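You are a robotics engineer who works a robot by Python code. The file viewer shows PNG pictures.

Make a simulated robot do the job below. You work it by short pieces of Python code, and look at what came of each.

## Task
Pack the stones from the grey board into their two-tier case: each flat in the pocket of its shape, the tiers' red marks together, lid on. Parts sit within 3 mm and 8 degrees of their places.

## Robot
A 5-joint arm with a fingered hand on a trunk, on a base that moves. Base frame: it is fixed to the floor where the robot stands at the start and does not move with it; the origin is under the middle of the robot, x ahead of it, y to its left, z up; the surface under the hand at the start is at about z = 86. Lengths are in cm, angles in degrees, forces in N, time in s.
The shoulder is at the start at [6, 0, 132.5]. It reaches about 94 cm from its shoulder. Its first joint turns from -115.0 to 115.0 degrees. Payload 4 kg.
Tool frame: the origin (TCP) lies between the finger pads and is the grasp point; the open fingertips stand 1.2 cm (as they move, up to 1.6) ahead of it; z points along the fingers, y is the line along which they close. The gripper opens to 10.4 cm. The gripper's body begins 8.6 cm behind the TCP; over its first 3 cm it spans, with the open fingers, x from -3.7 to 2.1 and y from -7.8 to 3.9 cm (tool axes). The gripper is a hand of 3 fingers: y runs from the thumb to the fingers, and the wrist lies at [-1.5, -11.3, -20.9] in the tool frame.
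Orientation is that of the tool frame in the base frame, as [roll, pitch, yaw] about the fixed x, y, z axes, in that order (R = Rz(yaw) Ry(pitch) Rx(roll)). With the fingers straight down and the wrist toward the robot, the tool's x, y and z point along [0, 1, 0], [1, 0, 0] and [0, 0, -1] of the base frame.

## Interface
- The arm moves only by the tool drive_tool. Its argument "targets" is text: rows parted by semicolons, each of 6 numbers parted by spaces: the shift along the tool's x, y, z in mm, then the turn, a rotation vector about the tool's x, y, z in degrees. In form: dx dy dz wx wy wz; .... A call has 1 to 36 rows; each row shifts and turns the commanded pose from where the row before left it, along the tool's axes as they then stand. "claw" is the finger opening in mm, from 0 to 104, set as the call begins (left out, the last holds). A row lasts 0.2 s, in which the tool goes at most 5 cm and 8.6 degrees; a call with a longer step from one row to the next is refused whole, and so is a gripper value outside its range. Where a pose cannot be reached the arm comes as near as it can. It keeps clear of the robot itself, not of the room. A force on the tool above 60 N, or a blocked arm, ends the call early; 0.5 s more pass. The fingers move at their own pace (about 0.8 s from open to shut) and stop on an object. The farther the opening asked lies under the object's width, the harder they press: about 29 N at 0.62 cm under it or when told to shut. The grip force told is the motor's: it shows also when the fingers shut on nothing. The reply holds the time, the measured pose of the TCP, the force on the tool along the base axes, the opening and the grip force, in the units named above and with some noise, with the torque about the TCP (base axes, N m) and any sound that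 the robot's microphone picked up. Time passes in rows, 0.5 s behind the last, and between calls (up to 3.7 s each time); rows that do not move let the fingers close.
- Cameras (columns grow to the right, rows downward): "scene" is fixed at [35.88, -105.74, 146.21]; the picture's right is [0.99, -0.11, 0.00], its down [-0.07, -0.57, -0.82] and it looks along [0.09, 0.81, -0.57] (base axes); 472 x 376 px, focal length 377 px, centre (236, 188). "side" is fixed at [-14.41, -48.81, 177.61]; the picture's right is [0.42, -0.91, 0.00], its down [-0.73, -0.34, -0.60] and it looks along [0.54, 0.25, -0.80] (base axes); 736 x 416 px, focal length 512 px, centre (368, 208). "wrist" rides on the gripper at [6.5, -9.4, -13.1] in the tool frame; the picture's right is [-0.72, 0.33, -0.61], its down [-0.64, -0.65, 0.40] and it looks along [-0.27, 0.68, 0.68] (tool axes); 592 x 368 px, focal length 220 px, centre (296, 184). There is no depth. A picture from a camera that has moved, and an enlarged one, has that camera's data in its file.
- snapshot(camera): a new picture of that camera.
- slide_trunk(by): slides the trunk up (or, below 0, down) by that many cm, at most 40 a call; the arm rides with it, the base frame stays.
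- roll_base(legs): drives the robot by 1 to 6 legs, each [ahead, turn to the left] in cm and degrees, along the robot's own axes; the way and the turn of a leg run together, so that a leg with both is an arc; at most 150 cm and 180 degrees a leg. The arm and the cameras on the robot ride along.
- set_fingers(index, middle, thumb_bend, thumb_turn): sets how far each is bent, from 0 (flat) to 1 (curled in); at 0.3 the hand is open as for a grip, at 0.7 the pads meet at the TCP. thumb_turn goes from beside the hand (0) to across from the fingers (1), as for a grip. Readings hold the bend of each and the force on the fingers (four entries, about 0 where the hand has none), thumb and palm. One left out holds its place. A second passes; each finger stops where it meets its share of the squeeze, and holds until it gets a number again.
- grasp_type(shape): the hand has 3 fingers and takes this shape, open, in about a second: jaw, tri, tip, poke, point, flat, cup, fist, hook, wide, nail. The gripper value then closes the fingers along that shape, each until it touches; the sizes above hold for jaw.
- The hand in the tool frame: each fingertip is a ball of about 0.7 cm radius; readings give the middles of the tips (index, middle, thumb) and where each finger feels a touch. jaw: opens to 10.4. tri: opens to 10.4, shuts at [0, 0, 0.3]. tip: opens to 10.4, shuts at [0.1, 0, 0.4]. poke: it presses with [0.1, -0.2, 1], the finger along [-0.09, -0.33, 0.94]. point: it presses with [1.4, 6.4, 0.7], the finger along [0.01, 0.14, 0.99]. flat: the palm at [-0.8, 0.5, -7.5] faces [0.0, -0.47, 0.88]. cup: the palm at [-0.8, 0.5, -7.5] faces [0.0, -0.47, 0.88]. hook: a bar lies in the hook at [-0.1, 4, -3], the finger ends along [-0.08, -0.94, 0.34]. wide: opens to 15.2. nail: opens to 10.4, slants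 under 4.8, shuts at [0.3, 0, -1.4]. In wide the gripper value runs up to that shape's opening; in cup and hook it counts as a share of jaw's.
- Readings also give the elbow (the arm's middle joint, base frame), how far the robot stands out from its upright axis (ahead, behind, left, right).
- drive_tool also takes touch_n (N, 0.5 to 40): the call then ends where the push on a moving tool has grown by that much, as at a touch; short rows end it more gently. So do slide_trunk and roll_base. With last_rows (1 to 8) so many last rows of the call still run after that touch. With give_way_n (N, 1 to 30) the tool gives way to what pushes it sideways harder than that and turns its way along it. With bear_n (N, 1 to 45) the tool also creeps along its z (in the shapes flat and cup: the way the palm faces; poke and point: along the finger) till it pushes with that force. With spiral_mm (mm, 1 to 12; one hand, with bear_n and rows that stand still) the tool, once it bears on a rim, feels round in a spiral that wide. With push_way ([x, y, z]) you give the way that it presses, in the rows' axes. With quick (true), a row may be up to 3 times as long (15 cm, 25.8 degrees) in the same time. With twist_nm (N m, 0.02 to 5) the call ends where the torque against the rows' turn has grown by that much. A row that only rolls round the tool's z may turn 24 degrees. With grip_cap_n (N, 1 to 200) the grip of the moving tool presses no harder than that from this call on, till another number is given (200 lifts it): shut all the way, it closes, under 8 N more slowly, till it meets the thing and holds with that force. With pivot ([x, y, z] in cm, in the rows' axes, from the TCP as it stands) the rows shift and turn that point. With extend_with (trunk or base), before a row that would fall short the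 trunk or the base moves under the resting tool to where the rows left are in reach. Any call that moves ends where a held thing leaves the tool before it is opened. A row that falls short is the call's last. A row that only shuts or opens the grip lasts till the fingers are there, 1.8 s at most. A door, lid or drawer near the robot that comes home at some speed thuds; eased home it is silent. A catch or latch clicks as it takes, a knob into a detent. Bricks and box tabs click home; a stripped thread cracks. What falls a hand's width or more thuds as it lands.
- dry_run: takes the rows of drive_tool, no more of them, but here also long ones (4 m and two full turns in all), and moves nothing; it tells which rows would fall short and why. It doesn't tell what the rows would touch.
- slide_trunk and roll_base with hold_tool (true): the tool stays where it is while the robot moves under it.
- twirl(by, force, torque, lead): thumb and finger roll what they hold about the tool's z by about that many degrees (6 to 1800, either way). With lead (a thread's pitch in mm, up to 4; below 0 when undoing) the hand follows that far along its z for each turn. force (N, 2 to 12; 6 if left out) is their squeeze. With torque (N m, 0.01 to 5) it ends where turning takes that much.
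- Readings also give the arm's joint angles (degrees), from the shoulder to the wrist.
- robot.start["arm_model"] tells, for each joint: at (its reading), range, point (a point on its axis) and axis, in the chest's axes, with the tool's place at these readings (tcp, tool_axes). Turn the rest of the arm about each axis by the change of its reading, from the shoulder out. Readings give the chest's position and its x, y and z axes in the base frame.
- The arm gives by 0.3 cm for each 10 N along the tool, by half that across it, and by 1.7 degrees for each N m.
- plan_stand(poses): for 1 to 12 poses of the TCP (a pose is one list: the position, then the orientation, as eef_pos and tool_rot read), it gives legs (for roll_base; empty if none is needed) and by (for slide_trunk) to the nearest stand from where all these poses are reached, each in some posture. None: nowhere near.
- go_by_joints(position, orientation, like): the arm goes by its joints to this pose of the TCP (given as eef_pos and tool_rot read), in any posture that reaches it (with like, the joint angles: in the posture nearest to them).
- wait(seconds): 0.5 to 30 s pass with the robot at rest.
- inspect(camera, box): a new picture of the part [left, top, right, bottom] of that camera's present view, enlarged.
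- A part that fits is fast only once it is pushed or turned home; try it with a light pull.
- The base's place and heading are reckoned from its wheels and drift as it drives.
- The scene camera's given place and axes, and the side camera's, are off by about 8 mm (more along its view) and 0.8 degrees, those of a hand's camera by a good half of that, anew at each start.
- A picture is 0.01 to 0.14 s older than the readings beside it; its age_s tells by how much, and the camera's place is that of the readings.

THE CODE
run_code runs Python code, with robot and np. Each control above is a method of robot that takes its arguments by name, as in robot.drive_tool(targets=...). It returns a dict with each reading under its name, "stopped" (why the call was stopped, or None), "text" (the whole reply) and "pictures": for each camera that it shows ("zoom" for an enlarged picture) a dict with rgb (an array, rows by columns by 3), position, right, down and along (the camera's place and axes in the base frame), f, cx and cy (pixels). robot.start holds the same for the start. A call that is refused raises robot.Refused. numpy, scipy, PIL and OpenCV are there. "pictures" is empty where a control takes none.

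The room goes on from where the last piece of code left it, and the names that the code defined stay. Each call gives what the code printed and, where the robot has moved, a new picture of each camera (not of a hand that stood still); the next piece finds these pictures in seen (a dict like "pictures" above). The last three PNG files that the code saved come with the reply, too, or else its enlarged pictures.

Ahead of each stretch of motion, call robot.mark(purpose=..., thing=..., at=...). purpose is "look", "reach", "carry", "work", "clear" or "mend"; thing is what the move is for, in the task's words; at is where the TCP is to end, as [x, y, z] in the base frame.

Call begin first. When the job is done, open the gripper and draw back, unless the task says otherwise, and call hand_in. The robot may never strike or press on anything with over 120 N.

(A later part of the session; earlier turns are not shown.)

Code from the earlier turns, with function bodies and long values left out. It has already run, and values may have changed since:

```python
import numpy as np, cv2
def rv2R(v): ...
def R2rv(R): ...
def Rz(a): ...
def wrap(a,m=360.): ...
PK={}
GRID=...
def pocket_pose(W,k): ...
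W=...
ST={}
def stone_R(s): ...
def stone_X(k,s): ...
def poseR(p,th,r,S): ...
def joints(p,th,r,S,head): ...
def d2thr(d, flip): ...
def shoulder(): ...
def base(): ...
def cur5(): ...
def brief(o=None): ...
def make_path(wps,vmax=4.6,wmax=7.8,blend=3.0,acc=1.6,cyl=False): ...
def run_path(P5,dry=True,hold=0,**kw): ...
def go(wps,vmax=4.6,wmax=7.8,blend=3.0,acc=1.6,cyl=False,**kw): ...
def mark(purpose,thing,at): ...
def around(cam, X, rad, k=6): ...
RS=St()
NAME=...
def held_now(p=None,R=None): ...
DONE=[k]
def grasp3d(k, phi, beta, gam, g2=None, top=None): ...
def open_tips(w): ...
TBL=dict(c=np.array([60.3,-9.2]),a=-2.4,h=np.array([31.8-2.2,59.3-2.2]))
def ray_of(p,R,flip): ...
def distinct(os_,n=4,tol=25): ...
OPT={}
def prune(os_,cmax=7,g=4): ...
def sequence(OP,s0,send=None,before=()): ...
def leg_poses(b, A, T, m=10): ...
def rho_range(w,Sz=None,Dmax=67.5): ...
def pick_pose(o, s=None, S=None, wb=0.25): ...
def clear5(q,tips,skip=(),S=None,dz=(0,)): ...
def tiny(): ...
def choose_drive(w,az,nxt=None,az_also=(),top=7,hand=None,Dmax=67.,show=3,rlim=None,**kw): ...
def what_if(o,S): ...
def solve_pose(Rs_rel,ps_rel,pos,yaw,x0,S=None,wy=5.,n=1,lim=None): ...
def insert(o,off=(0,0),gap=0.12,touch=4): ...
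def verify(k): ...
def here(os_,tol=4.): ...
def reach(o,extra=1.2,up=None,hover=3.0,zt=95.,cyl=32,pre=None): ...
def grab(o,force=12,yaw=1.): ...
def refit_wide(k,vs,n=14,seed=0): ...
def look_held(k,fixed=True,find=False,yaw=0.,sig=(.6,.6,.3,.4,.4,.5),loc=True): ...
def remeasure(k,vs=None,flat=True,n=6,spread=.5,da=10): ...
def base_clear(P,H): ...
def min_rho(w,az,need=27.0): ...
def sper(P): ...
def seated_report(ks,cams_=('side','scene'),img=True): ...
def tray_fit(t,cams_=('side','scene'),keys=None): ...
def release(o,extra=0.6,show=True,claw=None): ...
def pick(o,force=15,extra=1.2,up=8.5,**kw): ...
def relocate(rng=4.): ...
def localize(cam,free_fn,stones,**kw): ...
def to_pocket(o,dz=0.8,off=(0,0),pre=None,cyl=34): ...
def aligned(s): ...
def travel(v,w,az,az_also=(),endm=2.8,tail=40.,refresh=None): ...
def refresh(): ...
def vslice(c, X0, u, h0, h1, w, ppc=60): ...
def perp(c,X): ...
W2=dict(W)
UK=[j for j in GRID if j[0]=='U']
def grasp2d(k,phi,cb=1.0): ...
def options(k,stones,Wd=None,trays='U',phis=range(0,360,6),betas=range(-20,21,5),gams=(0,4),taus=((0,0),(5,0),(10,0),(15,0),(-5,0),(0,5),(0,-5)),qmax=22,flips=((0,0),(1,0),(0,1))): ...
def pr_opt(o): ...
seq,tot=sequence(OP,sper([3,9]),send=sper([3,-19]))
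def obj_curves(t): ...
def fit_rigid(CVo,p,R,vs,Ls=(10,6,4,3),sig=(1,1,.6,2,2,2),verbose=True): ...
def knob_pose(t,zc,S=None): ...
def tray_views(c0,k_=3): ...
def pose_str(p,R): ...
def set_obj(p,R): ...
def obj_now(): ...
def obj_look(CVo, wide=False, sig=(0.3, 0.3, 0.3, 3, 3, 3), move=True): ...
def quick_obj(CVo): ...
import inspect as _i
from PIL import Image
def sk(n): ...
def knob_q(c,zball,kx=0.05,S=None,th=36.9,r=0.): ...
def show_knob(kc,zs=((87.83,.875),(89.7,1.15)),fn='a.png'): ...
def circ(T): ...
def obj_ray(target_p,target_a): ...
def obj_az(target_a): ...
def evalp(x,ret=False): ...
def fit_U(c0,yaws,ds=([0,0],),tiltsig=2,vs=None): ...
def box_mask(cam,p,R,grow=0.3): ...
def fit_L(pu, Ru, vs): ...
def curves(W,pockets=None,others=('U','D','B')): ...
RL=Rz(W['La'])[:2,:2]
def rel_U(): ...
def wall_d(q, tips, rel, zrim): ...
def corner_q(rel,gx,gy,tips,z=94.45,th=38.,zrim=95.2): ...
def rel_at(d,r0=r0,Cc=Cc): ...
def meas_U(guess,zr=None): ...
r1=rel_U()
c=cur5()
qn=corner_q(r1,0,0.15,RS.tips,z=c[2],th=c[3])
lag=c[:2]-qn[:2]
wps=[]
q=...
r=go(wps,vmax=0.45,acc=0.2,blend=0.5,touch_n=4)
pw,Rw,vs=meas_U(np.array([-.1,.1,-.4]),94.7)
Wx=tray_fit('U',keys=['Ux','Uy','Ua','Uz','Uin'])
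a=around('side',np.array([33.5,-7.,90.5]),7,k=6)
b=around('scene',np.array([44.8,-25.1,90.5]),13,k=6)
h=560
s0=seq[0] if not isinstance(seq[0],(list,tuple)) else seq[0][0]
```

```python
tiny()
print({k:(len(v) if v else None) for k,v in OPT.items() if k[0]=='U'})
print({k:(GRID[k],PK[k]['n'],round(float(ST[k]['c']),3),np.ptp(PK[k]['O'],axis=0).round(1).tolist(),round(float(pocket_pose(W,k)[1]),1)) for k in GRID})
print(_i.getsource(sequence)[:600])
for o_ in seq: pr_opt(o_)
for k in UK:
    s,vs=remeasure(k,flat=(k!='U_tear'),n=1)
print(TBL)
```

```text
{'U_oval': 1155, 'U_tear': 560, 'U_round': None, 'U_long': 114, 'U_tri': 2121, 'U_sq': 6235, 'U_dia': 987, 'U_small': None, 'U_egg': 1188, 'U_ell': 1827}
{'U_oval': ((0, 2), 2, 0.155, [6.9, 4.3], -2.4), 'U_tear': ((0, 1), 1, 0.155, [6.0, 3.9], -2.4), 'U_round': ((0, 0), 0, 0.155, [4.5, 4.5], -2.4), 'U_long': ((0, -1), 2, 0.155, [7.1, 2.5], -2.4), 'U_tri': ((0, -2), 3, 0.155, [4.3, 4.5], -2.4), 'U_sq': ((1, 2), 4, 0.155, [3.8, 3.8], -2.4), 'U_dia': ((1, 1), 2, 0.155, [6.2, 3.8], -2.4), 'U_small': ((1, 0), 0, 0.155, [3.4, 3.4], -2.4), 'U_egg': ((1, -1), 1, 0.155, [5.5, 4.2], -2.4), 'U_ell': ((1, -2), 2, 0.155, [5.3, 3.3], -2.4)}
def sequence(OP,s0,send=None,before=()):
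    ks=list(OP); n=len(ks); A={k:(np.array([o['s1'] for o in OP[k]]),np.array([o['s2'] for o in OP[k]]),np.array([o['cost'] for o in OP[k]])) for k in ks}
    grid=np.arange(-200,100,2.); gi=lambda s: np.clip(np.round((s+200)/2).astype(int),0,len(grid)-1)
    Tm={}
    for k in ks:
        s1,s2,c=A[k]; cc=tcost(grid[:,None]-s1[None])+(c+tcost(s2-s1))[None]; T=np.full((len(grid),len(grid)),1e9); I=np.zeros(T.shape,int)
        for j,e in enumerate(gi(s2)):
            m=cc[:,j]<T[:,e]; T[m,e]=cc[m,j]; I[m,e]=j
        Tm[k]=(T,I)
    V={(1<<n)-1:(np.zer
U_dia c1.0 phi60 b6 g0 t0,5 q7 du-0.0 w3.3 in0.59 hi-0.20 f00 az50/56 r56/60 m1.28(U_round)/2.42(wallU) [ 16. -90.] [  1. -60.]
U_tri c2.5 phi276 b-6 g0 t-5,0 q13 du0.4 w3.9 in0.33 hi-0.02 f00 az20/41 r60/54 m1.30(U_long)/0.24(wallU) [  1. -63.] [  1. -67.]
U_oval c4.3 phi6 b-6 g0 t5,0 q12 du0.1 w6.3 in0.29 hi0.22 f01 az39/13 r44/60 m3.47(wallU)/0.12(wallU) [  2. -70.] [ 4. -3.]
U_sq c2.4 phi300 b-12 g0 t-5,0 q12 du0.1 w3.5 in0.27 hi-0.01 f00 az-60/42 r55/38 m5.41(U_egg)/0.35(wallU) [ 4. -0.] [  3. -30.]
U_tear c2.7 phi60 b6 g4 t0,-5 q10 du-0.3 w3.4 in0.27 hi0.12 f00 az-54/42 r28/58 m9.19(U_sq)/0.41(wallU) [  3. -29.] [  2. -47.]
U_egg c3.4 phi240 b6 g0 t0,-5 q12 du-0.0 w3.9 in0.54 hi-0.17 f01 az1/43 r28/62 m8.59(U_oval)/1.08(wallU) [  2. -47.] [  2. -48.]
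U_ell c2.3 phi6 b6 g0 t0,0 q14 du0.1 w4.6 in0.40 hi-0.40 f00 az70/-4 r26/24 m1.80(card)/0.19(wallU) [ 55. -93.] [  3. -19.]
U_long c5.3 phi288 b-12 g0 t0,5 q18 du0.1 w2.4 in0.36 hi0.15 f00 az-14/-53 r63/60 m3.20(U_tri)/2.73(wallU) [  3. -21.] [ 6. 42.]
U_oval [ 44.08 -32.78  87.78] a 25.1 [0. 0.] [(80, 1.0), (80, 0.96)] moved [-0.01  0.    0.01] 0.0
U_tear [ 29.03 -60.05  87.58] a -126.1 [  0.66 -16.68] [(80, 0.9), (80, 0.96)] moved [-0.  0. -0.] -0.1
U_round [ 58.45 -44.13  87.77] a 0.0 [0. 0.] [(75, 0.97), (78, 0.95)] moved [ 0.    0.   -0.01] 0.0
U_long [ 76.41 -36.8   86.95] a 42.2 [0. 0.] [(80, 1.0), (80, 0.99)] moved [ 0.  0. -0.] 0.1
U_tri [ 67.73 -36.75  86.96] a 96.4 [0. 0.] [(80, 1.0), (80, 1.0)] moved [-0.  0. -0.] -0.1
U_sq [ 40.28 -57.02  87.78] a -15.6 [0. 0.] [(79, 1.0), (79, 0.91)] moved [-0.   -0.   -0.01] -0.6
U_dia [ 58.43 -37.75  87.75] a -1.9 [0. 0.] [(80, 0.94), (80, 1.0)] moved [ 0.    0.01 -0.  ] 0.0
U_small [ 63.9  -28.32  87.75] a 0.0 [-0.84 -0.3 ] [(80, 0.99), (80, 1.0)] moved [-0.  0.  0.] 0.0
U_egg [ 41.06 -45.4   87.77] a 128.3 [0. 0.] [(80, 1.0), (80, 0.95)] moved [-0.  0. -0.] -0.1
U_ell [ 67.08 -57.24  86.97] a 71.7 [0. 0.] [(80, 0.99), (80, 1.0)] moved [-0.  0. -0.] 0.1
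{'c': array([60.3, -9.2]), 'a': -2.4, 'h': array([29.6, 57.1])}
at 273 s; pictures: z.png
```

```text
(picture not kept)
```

```python
tiny()
KS=[k for k in UK if PK[k]['n']]
PR={k:prune(OPT[k]) for k in KS}
s_now=sper(shoulder()[:2]); print(s_now)
sq,tot=sequence(PR,s_now,send=sper(np.array([3,-19.]))); print(tot)
for o_ in sq: pr_opt(o_)
o_=[x for x in OPT['U_tri'] if x['ta']==-5 and x['tb']==0][0]; pa=pocket_pose(W2,'U_tri')[1]+120*o_['j']
print(o_['phi'],R2rv(Rz(-pa)@o_['R2']),o_['Rg'][:,0])
for k in KS:
    print('--',k)
    for x in distinct(OPT[k],n=4,tol=25): pr_opt(x)
```

```text
54.098813946724256
55.67582031941929
U_dia c1.0 phi60 b6 g0 t0,5 q7 du-0.0 w3.3 in0.59 hi-0.20 f00 az50/56 r56/60 m1.28(U_round)/2.42(wallU) [ 16. -90.] [  1. -60.]
U_tri c2.5 phi276 b-6 g0 t-5,0 q13 du0.4 w3.9 in0.33 hi-0.02 f00 az20/41 r60/54 m1.30(U_long)/0.24(wallU) [  1. -63.] [  1. -67.]
U_oval c4.3 phi6 b-6 g0 t5,0 q12 du0.1 w6.3 in0.29 hi0.22 f01 az39/13 r44/60 m3.47(wallU)/0.12(wallU) [  2. -70.] [ 4. -3.]
U_sq c2.4 phi300 b-12 g0 t-5,0 q12 du0.1 w3.5 in0.27 hi-0.01 f00 az-60/42 r55/38 m5.41(U_egg)/0.35(wallU) [ 4. -0.] [  3. -30.]
U_tear c2.7 phi60 b6 g4 t0,-5 q10 du-0.3 w3.4 in0.27 hi0.12 f00 az-54/42 r28/58 m9.19(U_sq)/0.41(wallU) [  3. -29.] [  2. -47.]
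U_egg c3.4 phi240 b6 g0 t0,-5 q12 du-0.0 w3.9 in0.54 hi-0.17 f01 az1/43 r28/62 m8.59(U_oval)/1.08(wallU) [  2. -47.] [  2. -48.]
U_ell c2.3 phi6 b6 g0 t0,0 q14 du0.1 w4.6 in0.40 hi-0.40 f00 az70/-4 r26/24 m1.80(card)/0.19(wallU) [ 55. -93.] [  3. -19.]
U_long c5.3 phi288 b-12 g0 t0,5 q18 du0.1 w2.4 in0.36 hi0.15 f00 az-14/-53 r63/60 m3.20(U_tri)/2.73(wallU) [  3. -21.] [ 6. 42.]
0 [ 0. -5.  0.] [0. 1. 0.]
-- U_oval
U_oval c4.3 phi6 b-6 g0 t5,0 q12 du0.1 w6.3 in0.29 hi0.22 f01 az39/13 r44/60 m3.47(wallU)/0.12(wallU) [  2. -70.] [ 4. -3.]
U_oval c4.8 phi354 b6 g0 t5,0 q15 du0.2 w6.3 in0.33 hi0.18 f01 az11/-17 r32/60 m3.78(wallU)/0.15(wallU) [  2. -42.] [ 5. 21.]
U_oval c6.0 phi90 b0 g0 t10,0 q4 du0.1 w3.8 in0.30 hi0.27 f00 az115/-92 r57/62 m1.57(wallU)/-0.13(wallU) [ 74. -94.] [54. 76.]
U_oval c6.0 phi294 b-6 g0 t10,0 q14 du0.0 w4.3 in0.28 hi0.40 f00 az-33/-58 r36/65 m3.53(wallU)/0.07(wallU) [ 3. -9.] [12. 66.]
-- U_tear
U_tear c1.6 phi264 b-6 g0 t-5,0 q6 du0.6 w3.4 in0.32 hi-0.07 f00 az127/-91 r34/63 m8.87(U_sq)/2.75(wallU) [ 53. -93.] [53. 76.]
U_tear c1.8 phi60 b6 g0 t0,-5 q10 du-0.3 w3.4 in0.59 hi-0.20 f00 az-56/43 r28/60 m9.28(U_sq)/0.53(wallU) [  3. -27.] [  2. -50.]
U_tear c3.1 phi264 b-6 g0 t-5,0 q6 du0.6 w3.4 in0.32 hi-0.07 f10 az-53/-91 r50/63 m8.87(U_sq)/2.75(wallU) [  3. -26.] [53. 76.]
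U_tear c3.3 phi60 b6 g0 t0,-5 q10 du-0.3 w3.4 in0.59 hi-0.20 f10 az124/43 r52/60 m9.28(U_sq)/0.53(wallU) [ 47. -93.] [  2. -50.]
-- U_long
U_long c3.9 phi78 b18 g0 t0,-5 q12 du0.1 w2.3 in0.28 hi0.24 f00 az98/48 r46/61 m3.33(U_tri)/2.81(wallU) [ 84. -95.] [  2. -69.]
U_long c5.3 phi288 b-12 g0 t0,5 q18 du0.1 w2.4 in0.36 hi0.15 f00 az-14/-53 r63/60 m3.20(U_tri)/2.73(wallU) [  3. -21.] [ 6. 42.]
U_long c10.4 phi6 b-6 g0 t5,0 q20 du0.0 w6.3 in0.30 hi0.23 f01 az56/13 r54/60 m4.18(U_tri)/0.09(wallU) [ 41. -93.] [  3. -23.]
U_long c15.8 phi72 b18 g4 t15,0 q18 du0.1 w2.5 in-0.04 hi0.67 f01 az90/32 r46/66 m3.67(U_tri)/2.94(wallU) [ 76. -94.] [  2. -48.]
-- U_tri
U_tri c0.6 phi0 b0 g0 t-5,0 q5 du0.0 w3.8 in0.32 hi-0.03 f00 az96/-2 r46/35 m2.82(U_small)/0.27(wallU) [ 76. -94.] [  3. -21.]
U_tri c0.6 phi240 b0 g0 t-5,0 q5 du0.0 w3.8 in0.32 hi-0.03 f00 az-24/-2 r58/35 m1.48(U_long)/0.27(wallU) [  3. -10.] [  3. -21.]
U_tri c2.1 phi258 b-6 g0 t-5,0 q8 du0.6 w4.0 in0.32 hi-0.02 f00 az2/23 r54/40 m1.10(U_long)/0.14(wallU) [  2. -41.] [  2. -44.]
U_tri c2.2 phi348 b12 g0 t-5,0 q7 du-0.3 w3.9 in0.22 hi0.08 f00 az69/-28 r48/40 m3.17(U_small)/0.46(wallU) [ 47. -93.] [4. 4.]
-- U_sq
U_sq c0.6 phi84 b0 g0 t0,0 q8 du0.2 w3.3 in0.40 hi-0.40 f00 az69/-8 r26/24 m4.23(U_egg)/0.70(wallU) [ 28. -92.] [ 4. 10.]
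U_sq c0.6 phi354 b0 g0 t0,0 q8 du0.2 w3.3 in0.40 hi-0.40 f00 az-21/-8 r29/24 m6.08(U_tear)/0.70(wallU) [  2. -44.] [ 4. 10.]
U_sq c0.8 phi162 b0 g0 t0,0 q9 du0.2 w3.3 in0.40 hi-0.40 f00 az147/-20 r56/26 m5.41(U_tear)/0.87(wallU) [ 98. -93.] [ 5. 18.]
U_sq c1.1 phi12 b-6 g0 t0,0 q10 du0.1 w3.4 in0.36 hi-0.36 f00 az5/18 r28/26 m5.42(U_tear)/0.80(wallU) [  1. -62.] [ 4. -7.]
-- U_dia
U_dia c0.3 phi66 b6 g0 t0,0 q3 du-0.1 w3.3 in0.40 hi-0.40 f00 az56/56 r53/58 m0.97(U_round)/2.35(wallU) [ 23. -92.] [  1. -58.]
U_dia c0.6 phi120 b0 g0 t0,0 q7 du0.3 w3.3 in0.40 hi-0.40 f00 az118/-62 r54/55 m0.93(U_round)/2.55(wallU) [ 90. -94.] [ 7. 58.]
U_dia c1.2 phi78 b-6 g0 t-5,0 q8 du0.0 w3.3 in0.32 hi-0.07 f00 az84/-97 r44/63 m0.58(U_round)/2.01(wallU) [ 55. -93.] [47. 76.]
U_dia c2.1 phi54 b12 g0 t0,-5 q10 du-0.0 w3.5 in0.38 hi-0.01 f00 az37/30 r56/30 m1.56(U_round)/1.37(wallU) [  4. -78.] [  3. -21.]
-- U_egg
U_egg c1.2 phi294 b-6 g0 t0,0 q10 du-0.1 w3.9 in0.36 hi-0.36 f00 az70/-60 r37/51 m5.43(U_sq)/2.04(wallU) [ 27. -92.] [ 6. 40.]
U_egg c2.0 phi18 b6 g0 t0,0 q13 du-0.1 w4.8 in0.40 hi-0.40 f00 az139/8 r62/25 m7.39(U_oval)/0.29(wallU) [ 96. -93.] [  3. -20.]
U_egg c2.2 phi336 b0 g0 t0,0 q15 du0.3 w4.9 in0.40 hi-0.40 f00 az104/-26 r38/27 m4.83(U_oval)/0.61(wallU) [ 55. -93.] [4. 2.]
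U_egg c2.9 phi78 b12 g0 t0,0 q6 du0.4 w3.7 in0.25 hi-0.25 f10 az11/60 r52/59 m6.19(U_sq)/2.02(wallU) [  1. -53.] [  3. -75.]
-- U_ell
U_ell c2.1 phi6 b0 g0 t0,0 q14 du0.1 w4.6 in0.40 hi-0.40 f00 az78/4 r26/24 m1.09(card)/0.22(wallU) [ 61. -94.] [  3. -24.]
U_ell c3.6 phi0 b12 g0 t0,-5 q15 du0.2 w4.6 in0.28 hi-0.07 f00 az56/-24 r31/26 m2.42(card)/0.21(wallU) [ 43. -93.] [ 3. -5.]
U_ell c4.5 phi186 b-12 g0 t0,-5 q14 du0.1 w4.6 in0.38 hi-0.17 f10 az93/13 r49/26 m3.14(card)/0.24(wallU) [ 67. -94.] [  2. -31.]
U_ell c4.6 phi186 b12 g0 t0,5 q14 du0.1 w4.6 in0.41 hi-0.20 f10 az62/-6 r52/24 m0.58(card)/0.19(wallU) [ 48. -93.] [  3. -18.]
at 273 s; pictures: z.png
```

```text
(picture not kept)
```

```python
tiny()
def tilt_of(o):
    ph=np.radians(o['phi']); return rv2R(o.get('ta',0)*np.array([-np.sin(ph),np.cos(ph),0])+o.get('tb',0)*np.array([np.cos(ph),np.sin(ph),0]))
def held_tilt(o):
    # wanted tip of the stone (in its own frame) about the axes of the grip as it really is
    h=RS.held; ey=h['R'].T@[0,1.,0]; ph=np.degrees(np.arctan2(ey[1],ey[0])); return tilt_of(dict(o,phi=ph))
def place_ray(o,dz=0.):
    k=o['k']; pc,pa=pocket_pose(W,k); n=PK[k]['n'] or 72; h=RS.held; Q=held_tilt(o); best=None
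    for j in range(n):
        yaw=wrap(pa+360*j/n); R=Rz(yaw)@Q@h['R'].T; p=pc+[0,0,ST[k]['h']/2-.4+dz]-R@h['p']; w,az=ray_of(p,R,o['f2'])
        if best is None or abs(wrap(az-o['az2']))<abs(wrap(best[1]-o['az2'])): best=(w,az,yaw,p,R)
    return best
def place_pose(o,dz,off=(0,0)):
    k=o['k']; pc,pa=pocket_pose(W,k); yaw=place_ray(o)[2]; h=RS.held; low=ST[k]['h']/2-.3; Q=held_tilt(dict(o,tb=o.get('tb',0) if PK[k]['n']==0 else 0))
    x0=d2thr(Q@h['R'].T@[0,0,1.] if False else h['R']@Q.T@[0,0,-1.],o['f2'])
    return solve_pose(h['R']@Q.T,h['p']-h['R'][:,2]*low,pc+[off[0],off[1],.3+dz],yaw,np.clip(x0,[-79,-169],[79,169]),n=PK[k]['n'])
def pick_pt(o):
    s=ST[o['k']]; return s['p']+stone_R(s)@o['pg']
def prepose(v,p1,th,r,z):
    # the pose that the arm needs at the end of the drive, as seen from the present stand
    b=base(); e=v['end']; rel=Rz(-e[2])[:2,:2]@(p1[:2]-e[:2]); p=b[:2]+Rz(b[2])[:2,:2]@rel
    P,H=leg_poses(b,v['legs'][None,:,0],v['legs'][None,:,1],6); P=P[0];H=np.radians(H[0])
    T=P+np.c_[rel[0]*np.cos(H)-rel[1]*np.sin(H),rel[0]*np.sin(H)+rel[1]*np.cos(H)]
    print('hand path',T[::2].round(0).tolist()); return np.r_[p,z,th,r]
o=sq[0]; pr_opt(o)
v=choose_drive(o['w1'],o['az1'],nxt=(o['w2'],o['az2']))
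print(v.keys())
```

```text
U_dia c1.0 phi60 b6 g0 t0,5 q7 du-0.0 w3.3 in0.59 hi-0.20 f00 az50/56 r56/60 m1.28(U_round)/2.42(wallU) [ 16. -90.] [  1. -60.]
208 302 [[-44.0, 30.0], [-118.0, 66.0]] [  15. -100.  142.] rho 64.3 of 66.2
221 309 [[-10.0, 12.0], [-54.0, 32.0], [-96.0, 45.0]] [  14. -102.  134.] rho 66.0 of 66.2
224 323 [[-15.0, 16.0], [-138.0, 72.0], [-7.0, -14.0]] [  13. -102.  119.] rho 65.0 of 66.2
dict_keys(['cost', 'legs', 'end', 'rho', 'Z', 'tot'])
at 273 s; pictures: z.png
```

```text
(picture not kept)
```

```python
tiny()
th_,r_=d2thr(o['Rg'].T@[0,0,-1.],0); print(th_,r_)
pq=prepose(v,pick_pt(o),th_,r_,99.5); c=cur5(); a=c+[-.6,.6,3.0,0,0]; print(pq.round(1),c.round(1))
mark('clear','upper tier',pq[:3])
P5=make_path([a,pq],vmax=3.5,blend=2.)
r=run_path(P5,claw=45); RS.claw=45; brief()
mark('reach',NAME['U_dia'],pick_pt(o))
inl=travel(v,o['w1'],o['az1']); print(inl); tiny()
```

```text
37.415065195963145 -9.906411090242058
hand path [[57.0, -7.0], [56.0, -8.0], [55.0, -8.0], [53.0, -14.0], [52.0, -24.0], [55.0, -34.0]]
[58.1 -7.1 99.5 37.4 -9.9] [ 52.1 -18.3  94.2  43.   -0.2]
t 274.7 stop: None | tcp [58.08 -7.07 99.43] th,r [ 37.4 -10.1] yaw_y -38.5 F [0.2, -0.3, 0.2] w 4.44 grip 0.1 ff [0.0, 0.1, 0.0, 0.0, 0.0, 0.0] base [ 1.3 43.  45. ] Sz 119.9
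odo [ -9.8 -69.7 120.3] planned [-10.4 -69.9 119.3] t 281.4 stop None
coarse [ 0.   -0.75] -0.75 score 442 med 136 n 703
base [-11.  -69.8 118.6] clear 7.4 
last leg [-40.6  23.3] miss -0.0 drho 0.6 minclear 2.7
odo [ 14.7 -99.9 142.2] planned [  15.  -100.6  141.8] t 284.0 stop None
coarse [-0.25  0.5 ] 0.0 score 473 med 157 n 670
base [  14.7 -100.1  141.7] clear 4.9 
0.9958100558659218
at 284 s; pictures: scene, wrist, side, z.png
```

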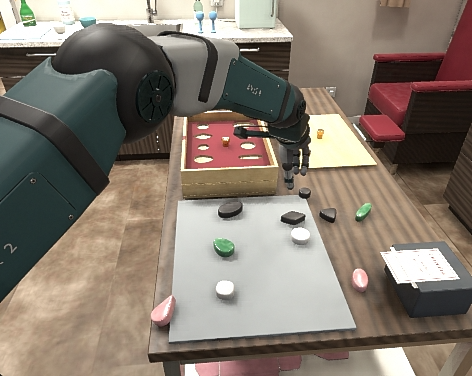

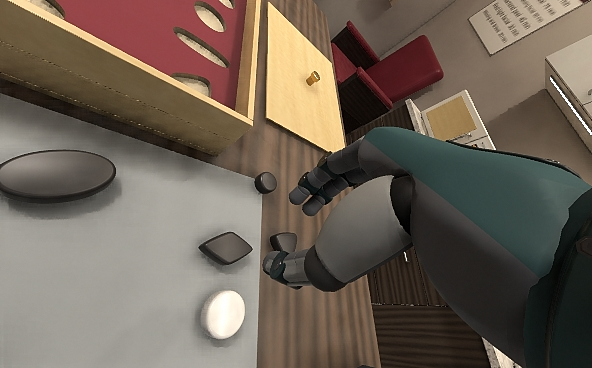

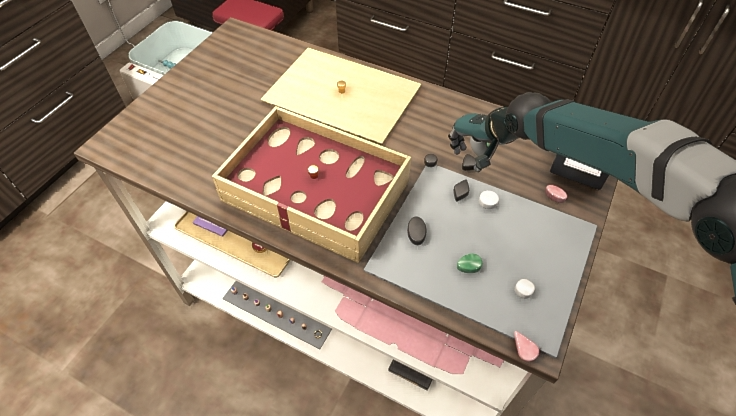

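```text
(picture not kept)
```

```python
tiny()
w,az,pp=pick(o,force=11,up=10.2)
nx=sq[1]
v=choose_drive(w,az,nxt=(nx['w1'],nx['az1']),az_also=(nx['az1'],nx['az2']))
tiny()
```

```text
pick [ 58.4 -37.8  88.5  37.5 -10.3] phi 60 beta 6.3 gam 0.0 q 7 w 3.34 z [1.2  1.39 1.35] clear {} path {} D 65.5
t 285.5 stop: None | tcp [ 58.38 -37.64  91.71] th,r [ 37.3 -10.2] yaw_y 58.0 F [0.3, -0.8, 0.0] w 4.5 grip 0.1 ff [0.1, 0.1, 0.0, 0.0, 0.0, 0.0] base [  14.7 -100.1  141.7] Sz 119.9
corr [ 0.01 -0.04 -3.07  0.11 -0.04] phi 60 beta 6.2 gam 0.0 {'U_dia': 0.49}
t 286.8 stop: None | tcp [ 58.61 -37.81  88.46] th,r [ 37.3 -10.3] yaw_y 58.0 F [0.9, -0.9, 0.2] w 4.5 grip 0.0 ff [0.1, 0.0, 0.0, 0.1, 0.0, 0.0] base [  14.8 -100.2  141.7] Sz 119.9
t 288.3 stop: None | tcp [ 58.62 -37.81  88.45] th,r [ 37.4 -10.2] yaw_y 57.8 F [-0.1, -0.3, -0.4] w 3.0 grip 10.9 ff [5.7, 3.4, 0.0, 0.1, 9.3, 0.1] base [  14.8 -100.2  141.7] Sz 119.9
tips [[0.66, 2.02, 0.38], [-1.1, 2.05, 0.43], [0.0, -2.49, 0.35]] touch [[0.7, 1.48, 0.46], [-1.09, 1.5, 0.4], [0.07, -1.94, 0.38]]
[94, 94, 92, 91, 91, 91, 90, 84, 52, 49]
held [ 58.33 -37.88  87.81] a -4.6 tilt [-0.6 -1.7] [(32, 0.84), (40, 1.0), (31, 0.87)] slip [-0.05 -0.17  0.03] [-0.1 -1.7  2.7]
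moved [-0.1  -0.13  0.06] turned -2.7
t 290.0 stop: None | tcp [ 58.5  -37.83  98.91] th,r [ 37.4 -10.4] yaw_y 58.1 F [0.4, -0.6, -1.7] w 2.9 grip 11.4 ff [6.2, 3.9, 0.0, 0.1, 10.2, 0.0] base [  14.8 -100.1  141.7] Sz 119.9
[88, 87, 87, 87, 86, 86, 86, 84, 84, 43]
held [ 58.24 -37.84  97.9 ] a -4.0 tilt [-0.3 -1.3] [(32, 0.62), (44, 0.86), (33, 0.91)] slip [-0.    0.01  0.13] [-0.1  0.5 -0.3]
place az 59.8 minrho 67.5
130 167 [[9.0, -0.0], [20.0, -23.0], [10.0, -89.0]] [ -3. -70.  29.] rho 65.2 of 66.7
119 169 [[13.0, 2.0], [10.0, -19.0], [13.0, -74.0]] [ -2. -73.  51.] rho 66.7 of 66.7
122 171 [[13.0, -1.0], [12.0, -18.0], [11.0, -78.0]] [ -2. -73.  45.] rho 66.7 of 66.7
at 290 s; pictures: scene, wrist, side, a.png, z.png
```

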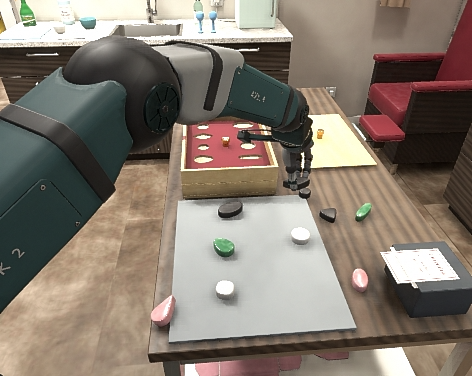

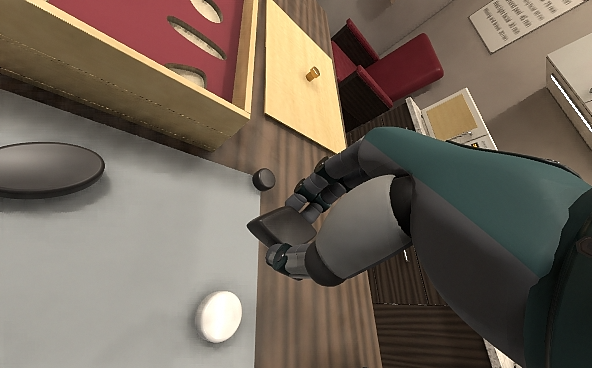

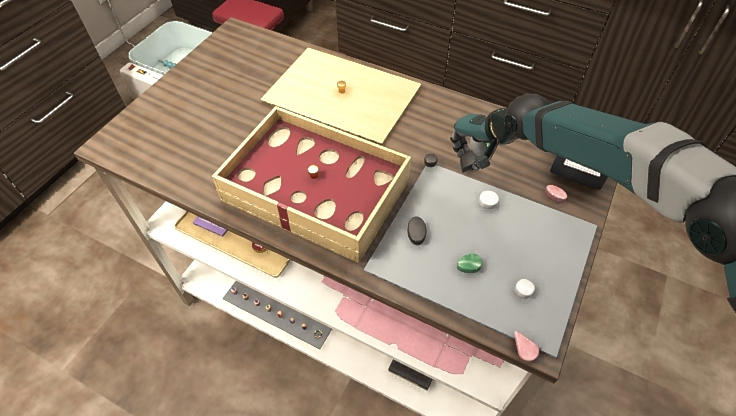

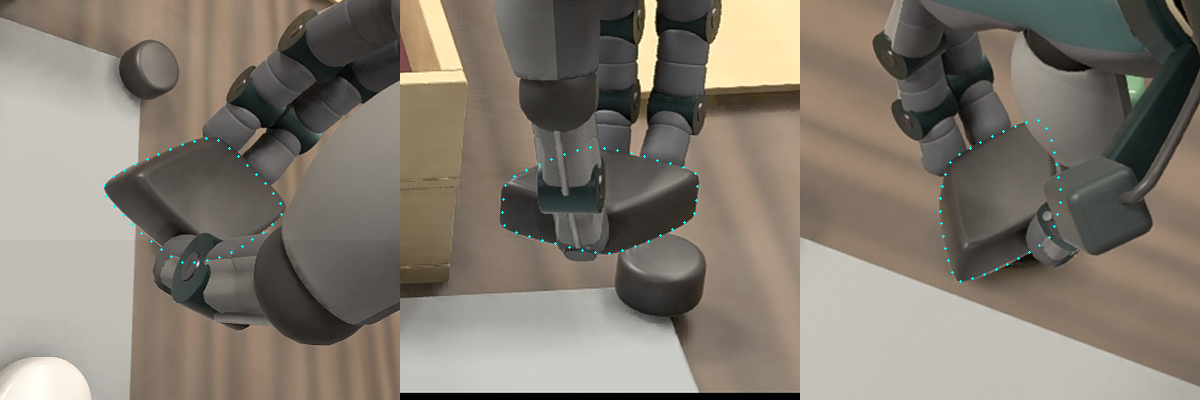

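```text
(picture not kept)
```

```python
tiny()
def here_at(os_,S,tol=3.,which=(1,2)):
    out=[]
    for x in os_:
        ok=True
        for i in which:
            d=x['w%d'%i][:2]-S[:2]
            ok&=abs(wrap(np.degrees(np.arctan2(d[1],d[0]))-x['az%d'%i]))<tol and rho_range(x['w%d'%i])[0]<np.linalg.norm(d)<rho_range(x['w%d'%i])[1]+.5
        if ok: out.append(x)
    return out
for y in (-58,-62,-66,-69):
    S=np.array([1.5,y,120.]); print('== y',y); what_if(o,S)
    for x in here_at(OPT['U_tri'],S)[:1]: pr_opt(x)
    for x in here_at(OPT['U_oval'],S,which=(1,))[:1]: pr_opt(x)
    for k in ('U_egg','U_tear','U_sq'):
        for x in here_at(OPT[k],S)[:1]: pr_opt(x)
```

```text
== y -58
q [39.7 -0.4 92.6 36.9 -5.4] err [1.  1.4 0. ] {} {'q1': -55.5, 'q2': 55.7, 'q4': 79.2, 'q6': 8.3, 'q7': -5.4, 'D': 58.3}
U_tri c2.3 phi270 b-6 g0 t-5,0 q11 du0.7 w4.0 in0.32 hi-0.01 f00 az14/35 r57/48 m1.27(U_long)/0.24(wallU) [  2. -55.] [  1. -58.]
U_oval c4.8 phi12 b6 g0 t5,0 q15 du0.0 w6.2 in0.35 hi0.16 f01 az29/1 r38/58 m2.73(wallU)/0.14(wallU) [  1. -58.] [4. 6.]
== y -62
q [39.7 -0.4 92.6 36.7 -3.3] err [1.6 2.5 0.1] {} {'q1': -57.2, 'q2': 60.9, 'q4': 68.4, 'q6': 13.9, 'q7': -3.3, 'D': 61.6}
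U_tri c2.6 phi282 b0 g0 t-5,0 q15 du0.3 w3.9 in0.33 hi-0.02 f00 az18/40 r60/54 m1.60(U_long)/0.24(wallU) [  1. -60.] [  1. -65.]
U_oval c4.7 phi0 b-6 g0 t5,0 q12 du0.2 w6.3 in0.29 hi0.22 f01 az33/7 r40/58 m3.78(wallU)/0.09(wallU) [  1. -63.] [4. 2.]
== y -66
q [39.7 -0.4 92.6 36.6 -1.5] err [2.  3.5 0.1] {} {'q1': -58.7, 'q2': 67.5, 'q4': 54.9, 'q6': 21.0, 'q7': -1.5, 'D': 65.0}
U_tri c2.5 phi276 b-6 g0 t-5,0 q13 du0.4 w3.9 in0.33 hi-0.02 f00 az20/41 r60/54 m1.30(U_long)/0.24(wallU) [  1. -63.] [  1. -67.]
U_oval c6.6 phi354 b-12 g0 t5,0 q15 du0.2 w6.3 in0.15 hi0.37 f01 az34/9 r42/60 m4.42(wallU)/0.15(wallU) [  1. -65.] [4. 1.]
== y -69
q [39.7 -0.4 92.6 36.5 -0.2] err [2.3 4.3 0.1] {} {'q1': -59.8, 'q2': 74.5, 'q4': 40.8, 'q6': 28.2, 'q7': -0.2, 'D': 67.7}
U_tri c3.5 phi282 b-6 g0 t0,-5 q15 du0.3 w3.9 in0.50 hi-0.20 f00 az26/41 r63/56 m1.47(U_long)/0.11(wallU) [  2. -72.] [  1. -67.]
U_oval c4.3 phi6 b-6 g0 t5,0 q12 du0.1 w6.3 in0.29 hi0.22 f01 az39/13 r44/60 m3.47(wallU)/0.12(wallU) [  2. -70.] [ 4. -3.]
at 290 s; pictures: z.png
```

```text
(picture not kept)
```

```python
tiny()
o=dict(o,tb=1.8); w,az,yaw,pp,RR=place_ray(o); print(az)
v=choose_drive(w,az,az_also=(14,37,25))
mark('carry',NAME['U_dia'],pp)
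travel(v,w,az); print(shoulder())
s=to_pocket(o); print(aligned(s)); tiny()
```

```text
55.5467076701824
98 98 [[12.0, 9.0], [26.0, -76.0]] [ -5. -71.  75.] rho 66.7 of 66.7
99 99 [[12.0, 10.0], [26.0, -76.0]] [ -5. -71.  75.] rho 66.7 of 66.7
103 103 [[14.0, 8.0], [30.0, -90.0]] [ -4. -66.  60.] rho 61.8 of 66.7
odo [ -5.8 -71.2  75.6] planned [ -4.9 -71.1  75.3] t 294.6 stop None
base [ -4.9 -71.1  75.3] clear 5.0 NOT FIXED
[ -3.42 -65.27 119.81]
high [39.7 -0.4 97.8 36.8 -5.3] {}
t 300.6 stop: None | tcp [39.64 -0.46 98.18] th,r [37.  -5.2] yaw_y 59.6 F [-0.2, -0.3, -0.5] w 2.77 grip 11.0 ff [5.8, 3.7, 0.0, 0.0, 9.5, 0.0] base [ -5.  -71.   75.3] Sz 119.9
coarse [-3.5   1.75] 2.25 score 127 med 51 n 545
base [ -5.8 -70.8  77.5] clear 5.8 
held [35.97  1.37 97.41] a -0.3 tilt [ 3.  -0.4] [(31, 1.0)] slip [-0.    0.17 -0.01] [-2.5 -0.8  0.1]
hover [39.6 -0.5 93.9 34.3 -6.1] err [0.4 0.6 0. ] path {} in {} depth 0.32
t 302.3 stop: None | tcp [39.74 -0.47 93.94] th,r [34.2 -6.5] yaw_y 60.0 F [0.0, 0.4, -1.2] w 2.78 grip 10.6 ff [6.1, 4.0, 0.0, 0.0, 9.8, 0.0] base [ -5.8 -70.8  77.5] Sz 119.9
[93, 92, 92, 92, 91, 91, 89, 89, 87, 58]
held [39.51 -0.54 93.26] a -1.6 tilt [-1.3  3.9] [(31, 0.84), (42, 0.98), (29, 0.9)] slip [ 0.01 -0.07 -0.11] [ 2.9  2.2 -0.8]
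to pocket [-0.11  0.07] yaw -0.8
False
at 302 s; pictures: scene, wrist, side, a.png, z.png
```

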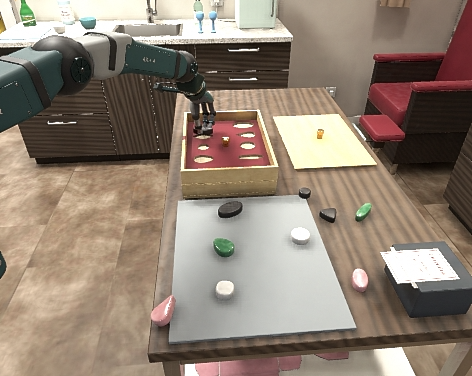

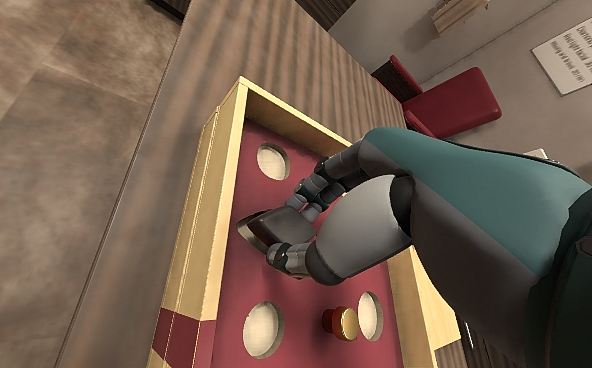

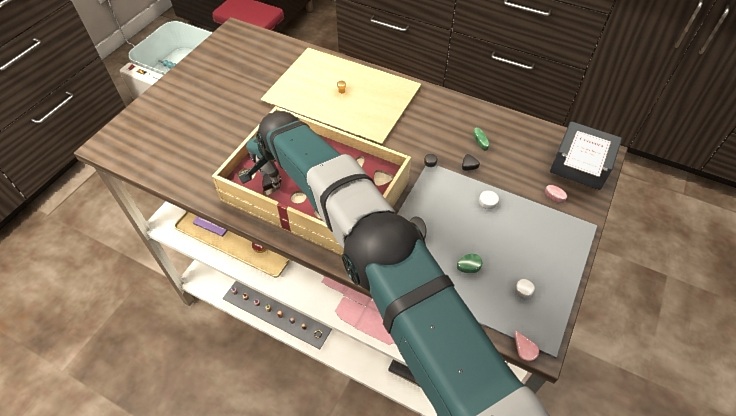

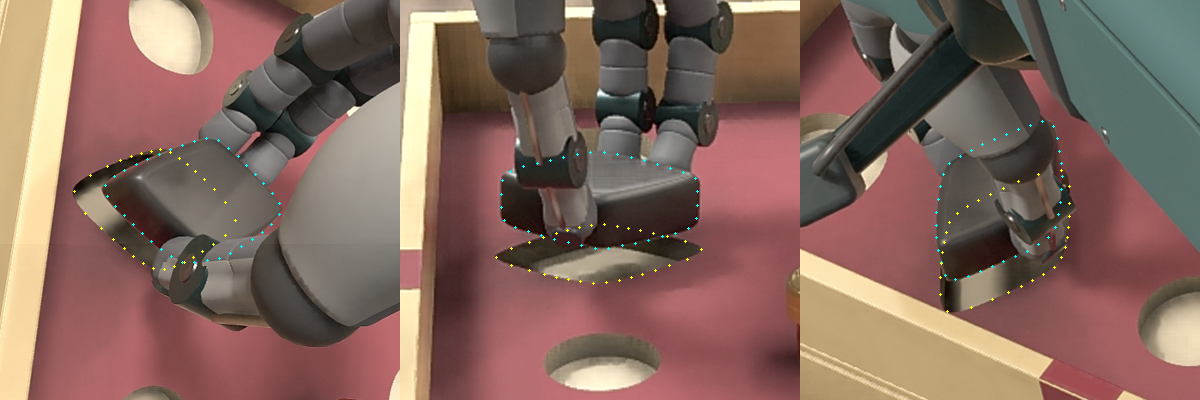

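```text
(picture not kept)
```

```python
tiny()
insert(o)
if RS.short<0.3: release(o,claw=round(RS.g['w']*10+4))
tiny()
```

```text
insert [-0.1   0.01 -1.22  3.21  1.02] err [1.7 2.6 0.1] depth 0.39 {}
t 303.4 stop: None | tcp [39.72 -0.29 92.71] th,r [37.2 -5.2] yaw_y 59.0 F [0.1, 0.1, -0.6] w 2.78 grip 10.6 ff [6.0, 3.8, 0.1, 0.1, 9.7, 0.1] base [ -5.8 -70.9  77.5] Sz 119.9
reached dz -0.04 dF [ 0.1 -0.3  0.6]
t 304.5 stop: None | tcp [39.71 -0.3  92.74] th,r [37.1 -5.3] yaw_y 59.1 F [0.5, 0.2, -0.4] w 3.6 grip 0.0 ff [0.1, 0.0, 0.0, 0.1, 0.0, 0.0] base [ -5.8 -70.9  77.5] Sz 119.9
[[0.58, 2.53, 0.43], [-1.12, 2.64, 0.34], [0.03, -2.65, 0.31]]
at 305 s; pictures: scene, wrist, side, a.png, z.png
```

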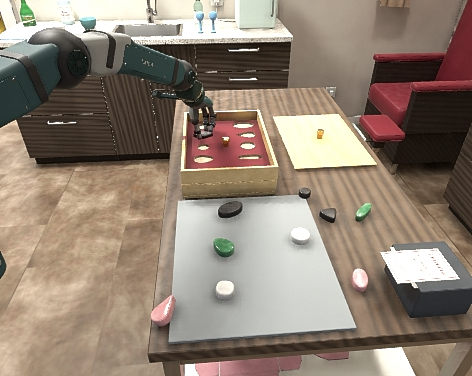

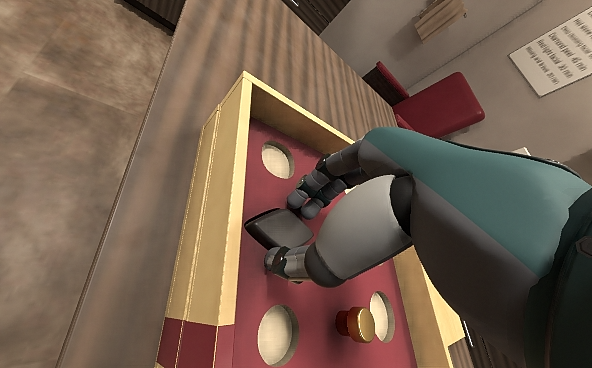

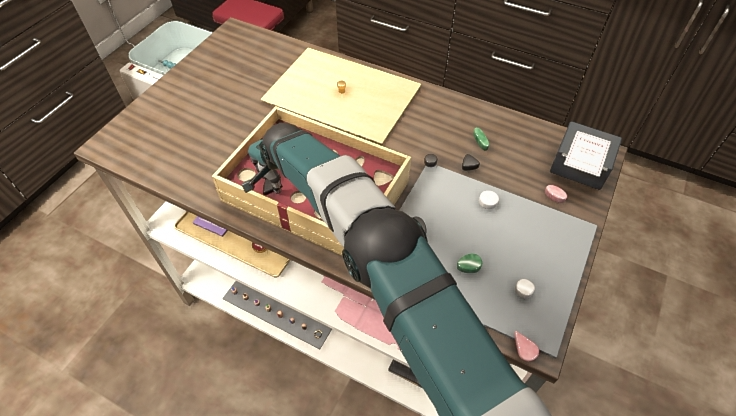

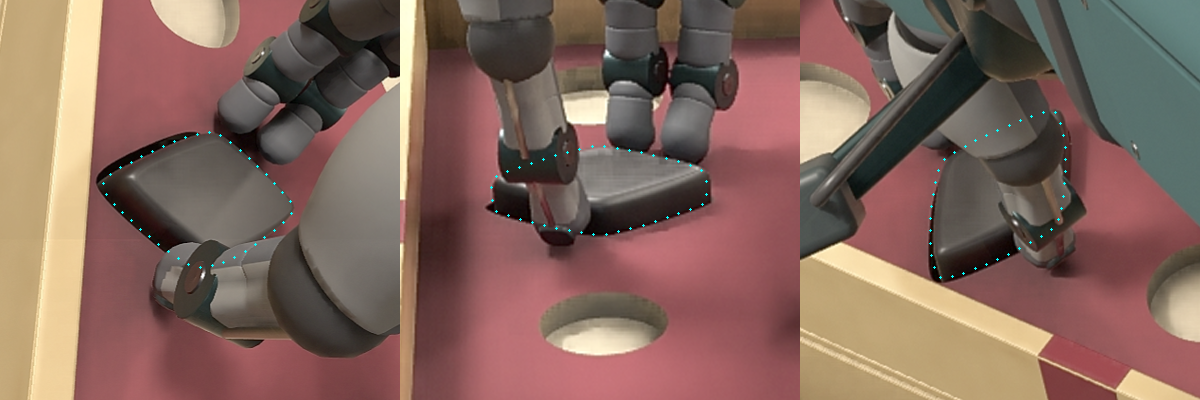

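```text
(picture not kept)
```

```python
tiny()
S=shoulder(); print(S)
for k in KS:
    if k in DONE: continue
    for x in here_at(OPT[k],S)[:2]: pr_opt(x)
print('pick only')
for k in KS:
    if k in DONE: continue
    for x in here_at(OPT[k],S,which=(1,))[:1]: pr_opt(x)
def round_opt(k,S,beta,gam=0,ta=0,f2=0):
    s=ST[k]; d=s['p'][:2]-S[:2]; az=np.degrees(np.arctan2(d[1],d[0]))
    g=grasp3d(k,az-s['a']+beta*1.33,beta,gam); pc,pa=pocket_pose(W,k); d=pc[:2]-S[:2]
    return dict(g,f1=0,f2=f2,ta=ta,tb=0,az1=az,az2=np.degrees(np.arctan2(d[1],d[0])))
def sim_place(o,S,open_=0.27):
    # clearances of a grip at its pick and in its pocket, from the stand S
    k=o['k']; q,g=pick_pose(o,S=S); R=poseR(q[:3],q[3],q[4],S)[0]; s=ST[k]; old=RS.held
    RS.held=dict(k=k,p=R.T@(s['p']-q[:3]),R=R.T@stone_R(s)); pc,pa=pocket_pose(W,k); yaw=place_ray(o)[2]; h=RS.held; Q=held_tilt(dict(o,tb=o.get('tb',0) if PK[k]['n']==0 else 0))
    q2,e=solve_pose(h['R']@Q.T,h['p']-h['R'][:,2]*(s['h']/2-.3),pc+[0,0,.3],yaw,np.clip(d2thr(h['R']@Q.T@[0,0,-1.],o['f2']),[-79,-169],[79,169]),S=S,n=PK[k]['n'])
    R2=poseR(q2[:3],q2[3],q2[4],S)[0]; zt=(q2[:3]+g['tips']@R2.T)[:,2]-[.75,.75,.92]; zb=stone_X(k,held_now(q2[:3],R2))[:,2].min(); d=min(zt.min()-W['Uin']-.12,zb-W['Uin']+.71); q2[2]-=d
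    T=g['tips']+np.array([[0,1,0],[0,1,0],[0,-1,0]])*open_; RS.held=old
    return dict(q=q.round(1),qq=round(g['q']),beta=round(g['beta'],1),c1=clear5(q,open_tips(g['w']+1.2),skip=[k],S=S,dz=(0,1,2)),D1=round(joints(q[:3],q[3],q[4],S,0)['D'],1),q2=q2.round(1),err=e.round(1),depth=round(d-zb+W['Uin'],2),c2=clear5(q2,T,skip=[k],S=S,dz=(0,.5,1)),D2=round(joints(q2[:3],q2[3],q2[4],S,0)['D'],1),q6=round(joints(q2[:3],q2[3],q2[4],S,0)['q6']))
for k in ('U_small','U_round'):
    for b_ in (-6,0,6,12): print(k,b_,sim_place(round_opt(k,S,b_),S))
```

```text
[ -4.5  -65.03 119.9 ]
U_tri c4.4 phi276 b-6 g0 t0,-5 q13 du0.4 w3.9 in0.48 hi-0.19 f00 az20/35 r60/50 m1.30(U_long)/-0.00(wallU) [  1. -63.] [  2. -58.]
U_tri c4.9 phi294 b6 g0 t0,-5 q18 du0.1 w3.8 in0.49 hi-0.18 f00 az23/37 r62/52 m2.35(U_long)/0.25(wallU) [  1. -65.] [  1. -60.]
pick only
U_oval c4.7 phi0 b-6 g0 t5,0 q12 du0.2 w6.3 in0.29 hi0.22 f01 az33/7 r40/58 m3.78(wallU)/0.09(wallU) [  1. -63.] [4. 2.]
U_tear c4.0 phi306 b-6 g0 t0,0 q15 du0.4 w3.5 in0.36 hi-0.36 f10 az11/-48 r33/58 m6.96(U_sq)/0.45(wallU) [  1. -64.] [ 6. 49.]
U_tri c2.5 phi276 b-6 g0 t-5,0 q13 du0.4 w3.9 in0.33 hi-0.02 f00 az20/41 r60/54 m1.30(U_long)/0.24(wallU) [  1. -63.] [  1. -67.]
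U_sq c1.1 phi24 b0 g0 t0,0 q11 du0.1 w3.4 in0.40 hi-0.40 f00 az9/22 r28/28 m5.38(U_tear)/0.29(wallU) [  1. -65.] [ 4. -9.]
U_egg c3.5 phi90 b12 g0 t0,-5 q8 du0.1 w3.7 in0.37 hi0.02 f10 az23/66 r55/64 m5.65(U_sq)/2.28(wallU) [  1. -62.] [  8. -83.]
U_ell c30.1 phi312 b12 g0 t0,-5 q21 du0.1 w3.6 in0.34 hi-0.03 f00 az8/108 r55/64 m0.13(card)/-0.50(wallU) [  1. -67.] [ 62. -94.]
U_small -6 {'q': array([ 63.8, -28.2,  88.5,  37.3,   8.3]), 'qq': 11, 'beta': np.float64(-5.9), 'c1': {}, 'D1': np.float64(66.7), 'q2': array([39. , -7.2, 92.8, 37.4,  9.8]), 'err': array([-0.,  0.,  0.]), 'depth': np.float64(0.29), 'c2': {}, 'D2': np.float64(60.9), 'q6': 12}
U_small 0 {'q': array([ 63.7, -28.2,  88.5,  36.9,  -1.2]), 'qq': 11, 'beta': np.float64(-0.2), 'c1': {}, 'D1': np.float64(67.1), 'q2': array([38.9, -7.2, 92.8, 37. ,  0.3]), 'err': array([-0.,  0.,  0.]), 'depth': np.float64(0.31), 'c2': {}, 'D2': np.float64(61.3), 'q6': 13}
U_small 6 {'q': array([ 63.7, -28.2,  88.5,  37.2, -10.7]), 'qq': 11, 'beta': np.float64(5.6), 'c1': {}, 'D1': np.float64(67.1), 'q2': array([38.9, -7.2, 92.8, 37.4, -9.2]), 'err': array([-0.,  0.,  0.]), 'depth': np.float64(0.31), 'c2': {'U_dia': 1.12}, 'D2': np.float64(61.3), 'q6': 13}
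U_small 12 {'q': array([ 63.7, -28.2,  88.4,  38.4, -20.2]), 'qq': 11, 'beta': np.float64(11.6), 'c1': {}, 'D1': np.float64(66.7), 'q2': array([ 38.8,  -7.2,  92.8,  38.5, -18.8]), 'err': array([-0.,  0.,  0.]), 'depth': np.float64(0.19), 'c2': {'U_dia': 0.88}, 'D2': np.float64(60.9), 'q6': 11}
U_round -6 {'q': array([ 58.4, -44.1,  88.6,  37.3,   8.1]), 'qq': 10, 'beta': np.float64(-4.9), 'c1': {}, 'D1': np.float64(55.6), 'q2': array([52.1, -7.8, 92.9, 39.1,  8.5]), 'err': array([ 1.4, -1.2,  0. ]), 'depth': np.float64(0.28), 'c2': {'wallU': -0.17}, 'D2': np.float64(68.4), 'q6': 28}
U_round 0 {'q': array([ 58.4, -44.1,  88.6,  37. ,  -1.3]), 'qq': 10, 'beta': np.float64(0.8), 'c1': {}, 'D1': np.float64(55.9), 'q2': array([52. , -7.8, 92.9, 39.7, -1. ]), 'err': array([ 2. , -1.8,  0. ]), 'depth': np.float64(0.27), 'c2': {'wallU': 0.39}, 'D2': np.float64(68.4), 'q6': 28}
U_round 6 {'q': array([ 58.4, -44.1,  88.6,  37.5, -10.7]), 'qq': 10, 'beta': np.float64(6.5), 'c1': {}, 'D1': np.float64(55.9), 'q2': array([ 52. ,  -7.8,  92.9,  40.1, -10.5]), 'err': array([ 1.9, -1.8,  0. ]), 'depth': np.float64(0.27), 'c2': {'wallU': 0.96}, 'D2': np.float64(68.4), 'q6': 27}
U_round 12 {'q': array([ 58.3, -44.1,  88.5,  38.7, -20.1]), 'qq': 10, 'beta': np.float64(12.4), 'c1': {}, 'D1': np.float64(55.5), 'q2': array([ 52. ,  -7.8,  92.8,  40.4, -20.1]), 'err': array([ 1.2, -1.1,  0. ]), 'depth': np.float64(0.18), 'c2': {}, 'D2': np.float64(68.4), 'q6': 27}
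at 305 s; pictures: z.png
```

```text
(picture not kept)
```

```python
tiny()
o=round_opt('U_small',S,0)
c=cur5(); up=c.copy(); up[2]=98.0
q,g=pick_pose(o); over=q.copy(); over[2]=97.5; over[:2]=q[:2]+0.25*(c[:2]-q[:2])
reach(o,extra=1.2,pre=[up,over],zt=94.)
ok=grab(o,force=9); print(ok); tiny()
```

```text
pick [ 63.7 -28.2  88.5  36.9  -1.2] phi 28 beta -0.2 gam -0.0 q 11 w 2.79 z [1.27 1.27 1.35] clear {} path {'U_dia': 0.22, 'wallU': 0.42} D 67.1
t 307.5 stop: None | tcp [ 63.7  -28.31  91.38] th,r [37.  -1.2] yaw_y 28.2 F [-0.6, 0.1, -0.3] w 3.63 grip 0.0 ff [0.0, 0.1, 0.0, 0.0, 0.0, 0.0] base [ -5.8 -70.9  77.5] Sz 119.9
corr [ 0.09  0.02 -2.88 -0.13  0.16] phi 28 beta -0.3 gam -0.0 {'U_small': 0.33}
t 308.6 stop: None | tcp [ 63.63 -28.03  88.57] th,r [37.  -1.3] yaw_y 28.6 F [0.3, -0.1, 0.5] w 3.63 grip 0.1 ff [0.0, 0.0, 0.1, 0.0, 0.0, 0.0] base [ -5.6 -71.1  77.7] Sz 119.9
t 310.0 stop: None | tcp [ 63.63 -28.04  88.57] th,r [37.  -1.3] yaw_y 28.6 F [0.0, 0.0, 0.4] w 2.55 grip 9.1 ff [4.9, 3.7, 0.1, 0.0, 8.5, 0.1] base [ -5.6 -71.1  77.7] Sz 119.9
tips [[0.56, 1.89, 0.36], [-1.1, 1.89, 0.39], [-0.02, -2.01, 0.34]] touch [[0.33, 1.43, 0.41], [-0.94, 1.52, 0.47], [-0.02, -1.56, 0.38]]
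[74, 73, 73, 73, 73, 73, 72, 72, 72, 71]
held [ 63.82 -28.37  87.8 ] a -4.1 tilt [-0.9  4.2] [(22, 1.0), (35, 1.0), (17, 1.0)] slip [ 0.13 -0.03 -0.06] [4.  1.9 4.1]
moved [-0.09 -0.05  0.05] turned -4.1
True
at 310 s; pictures: scene, wrist, side, a.png, z.png
```

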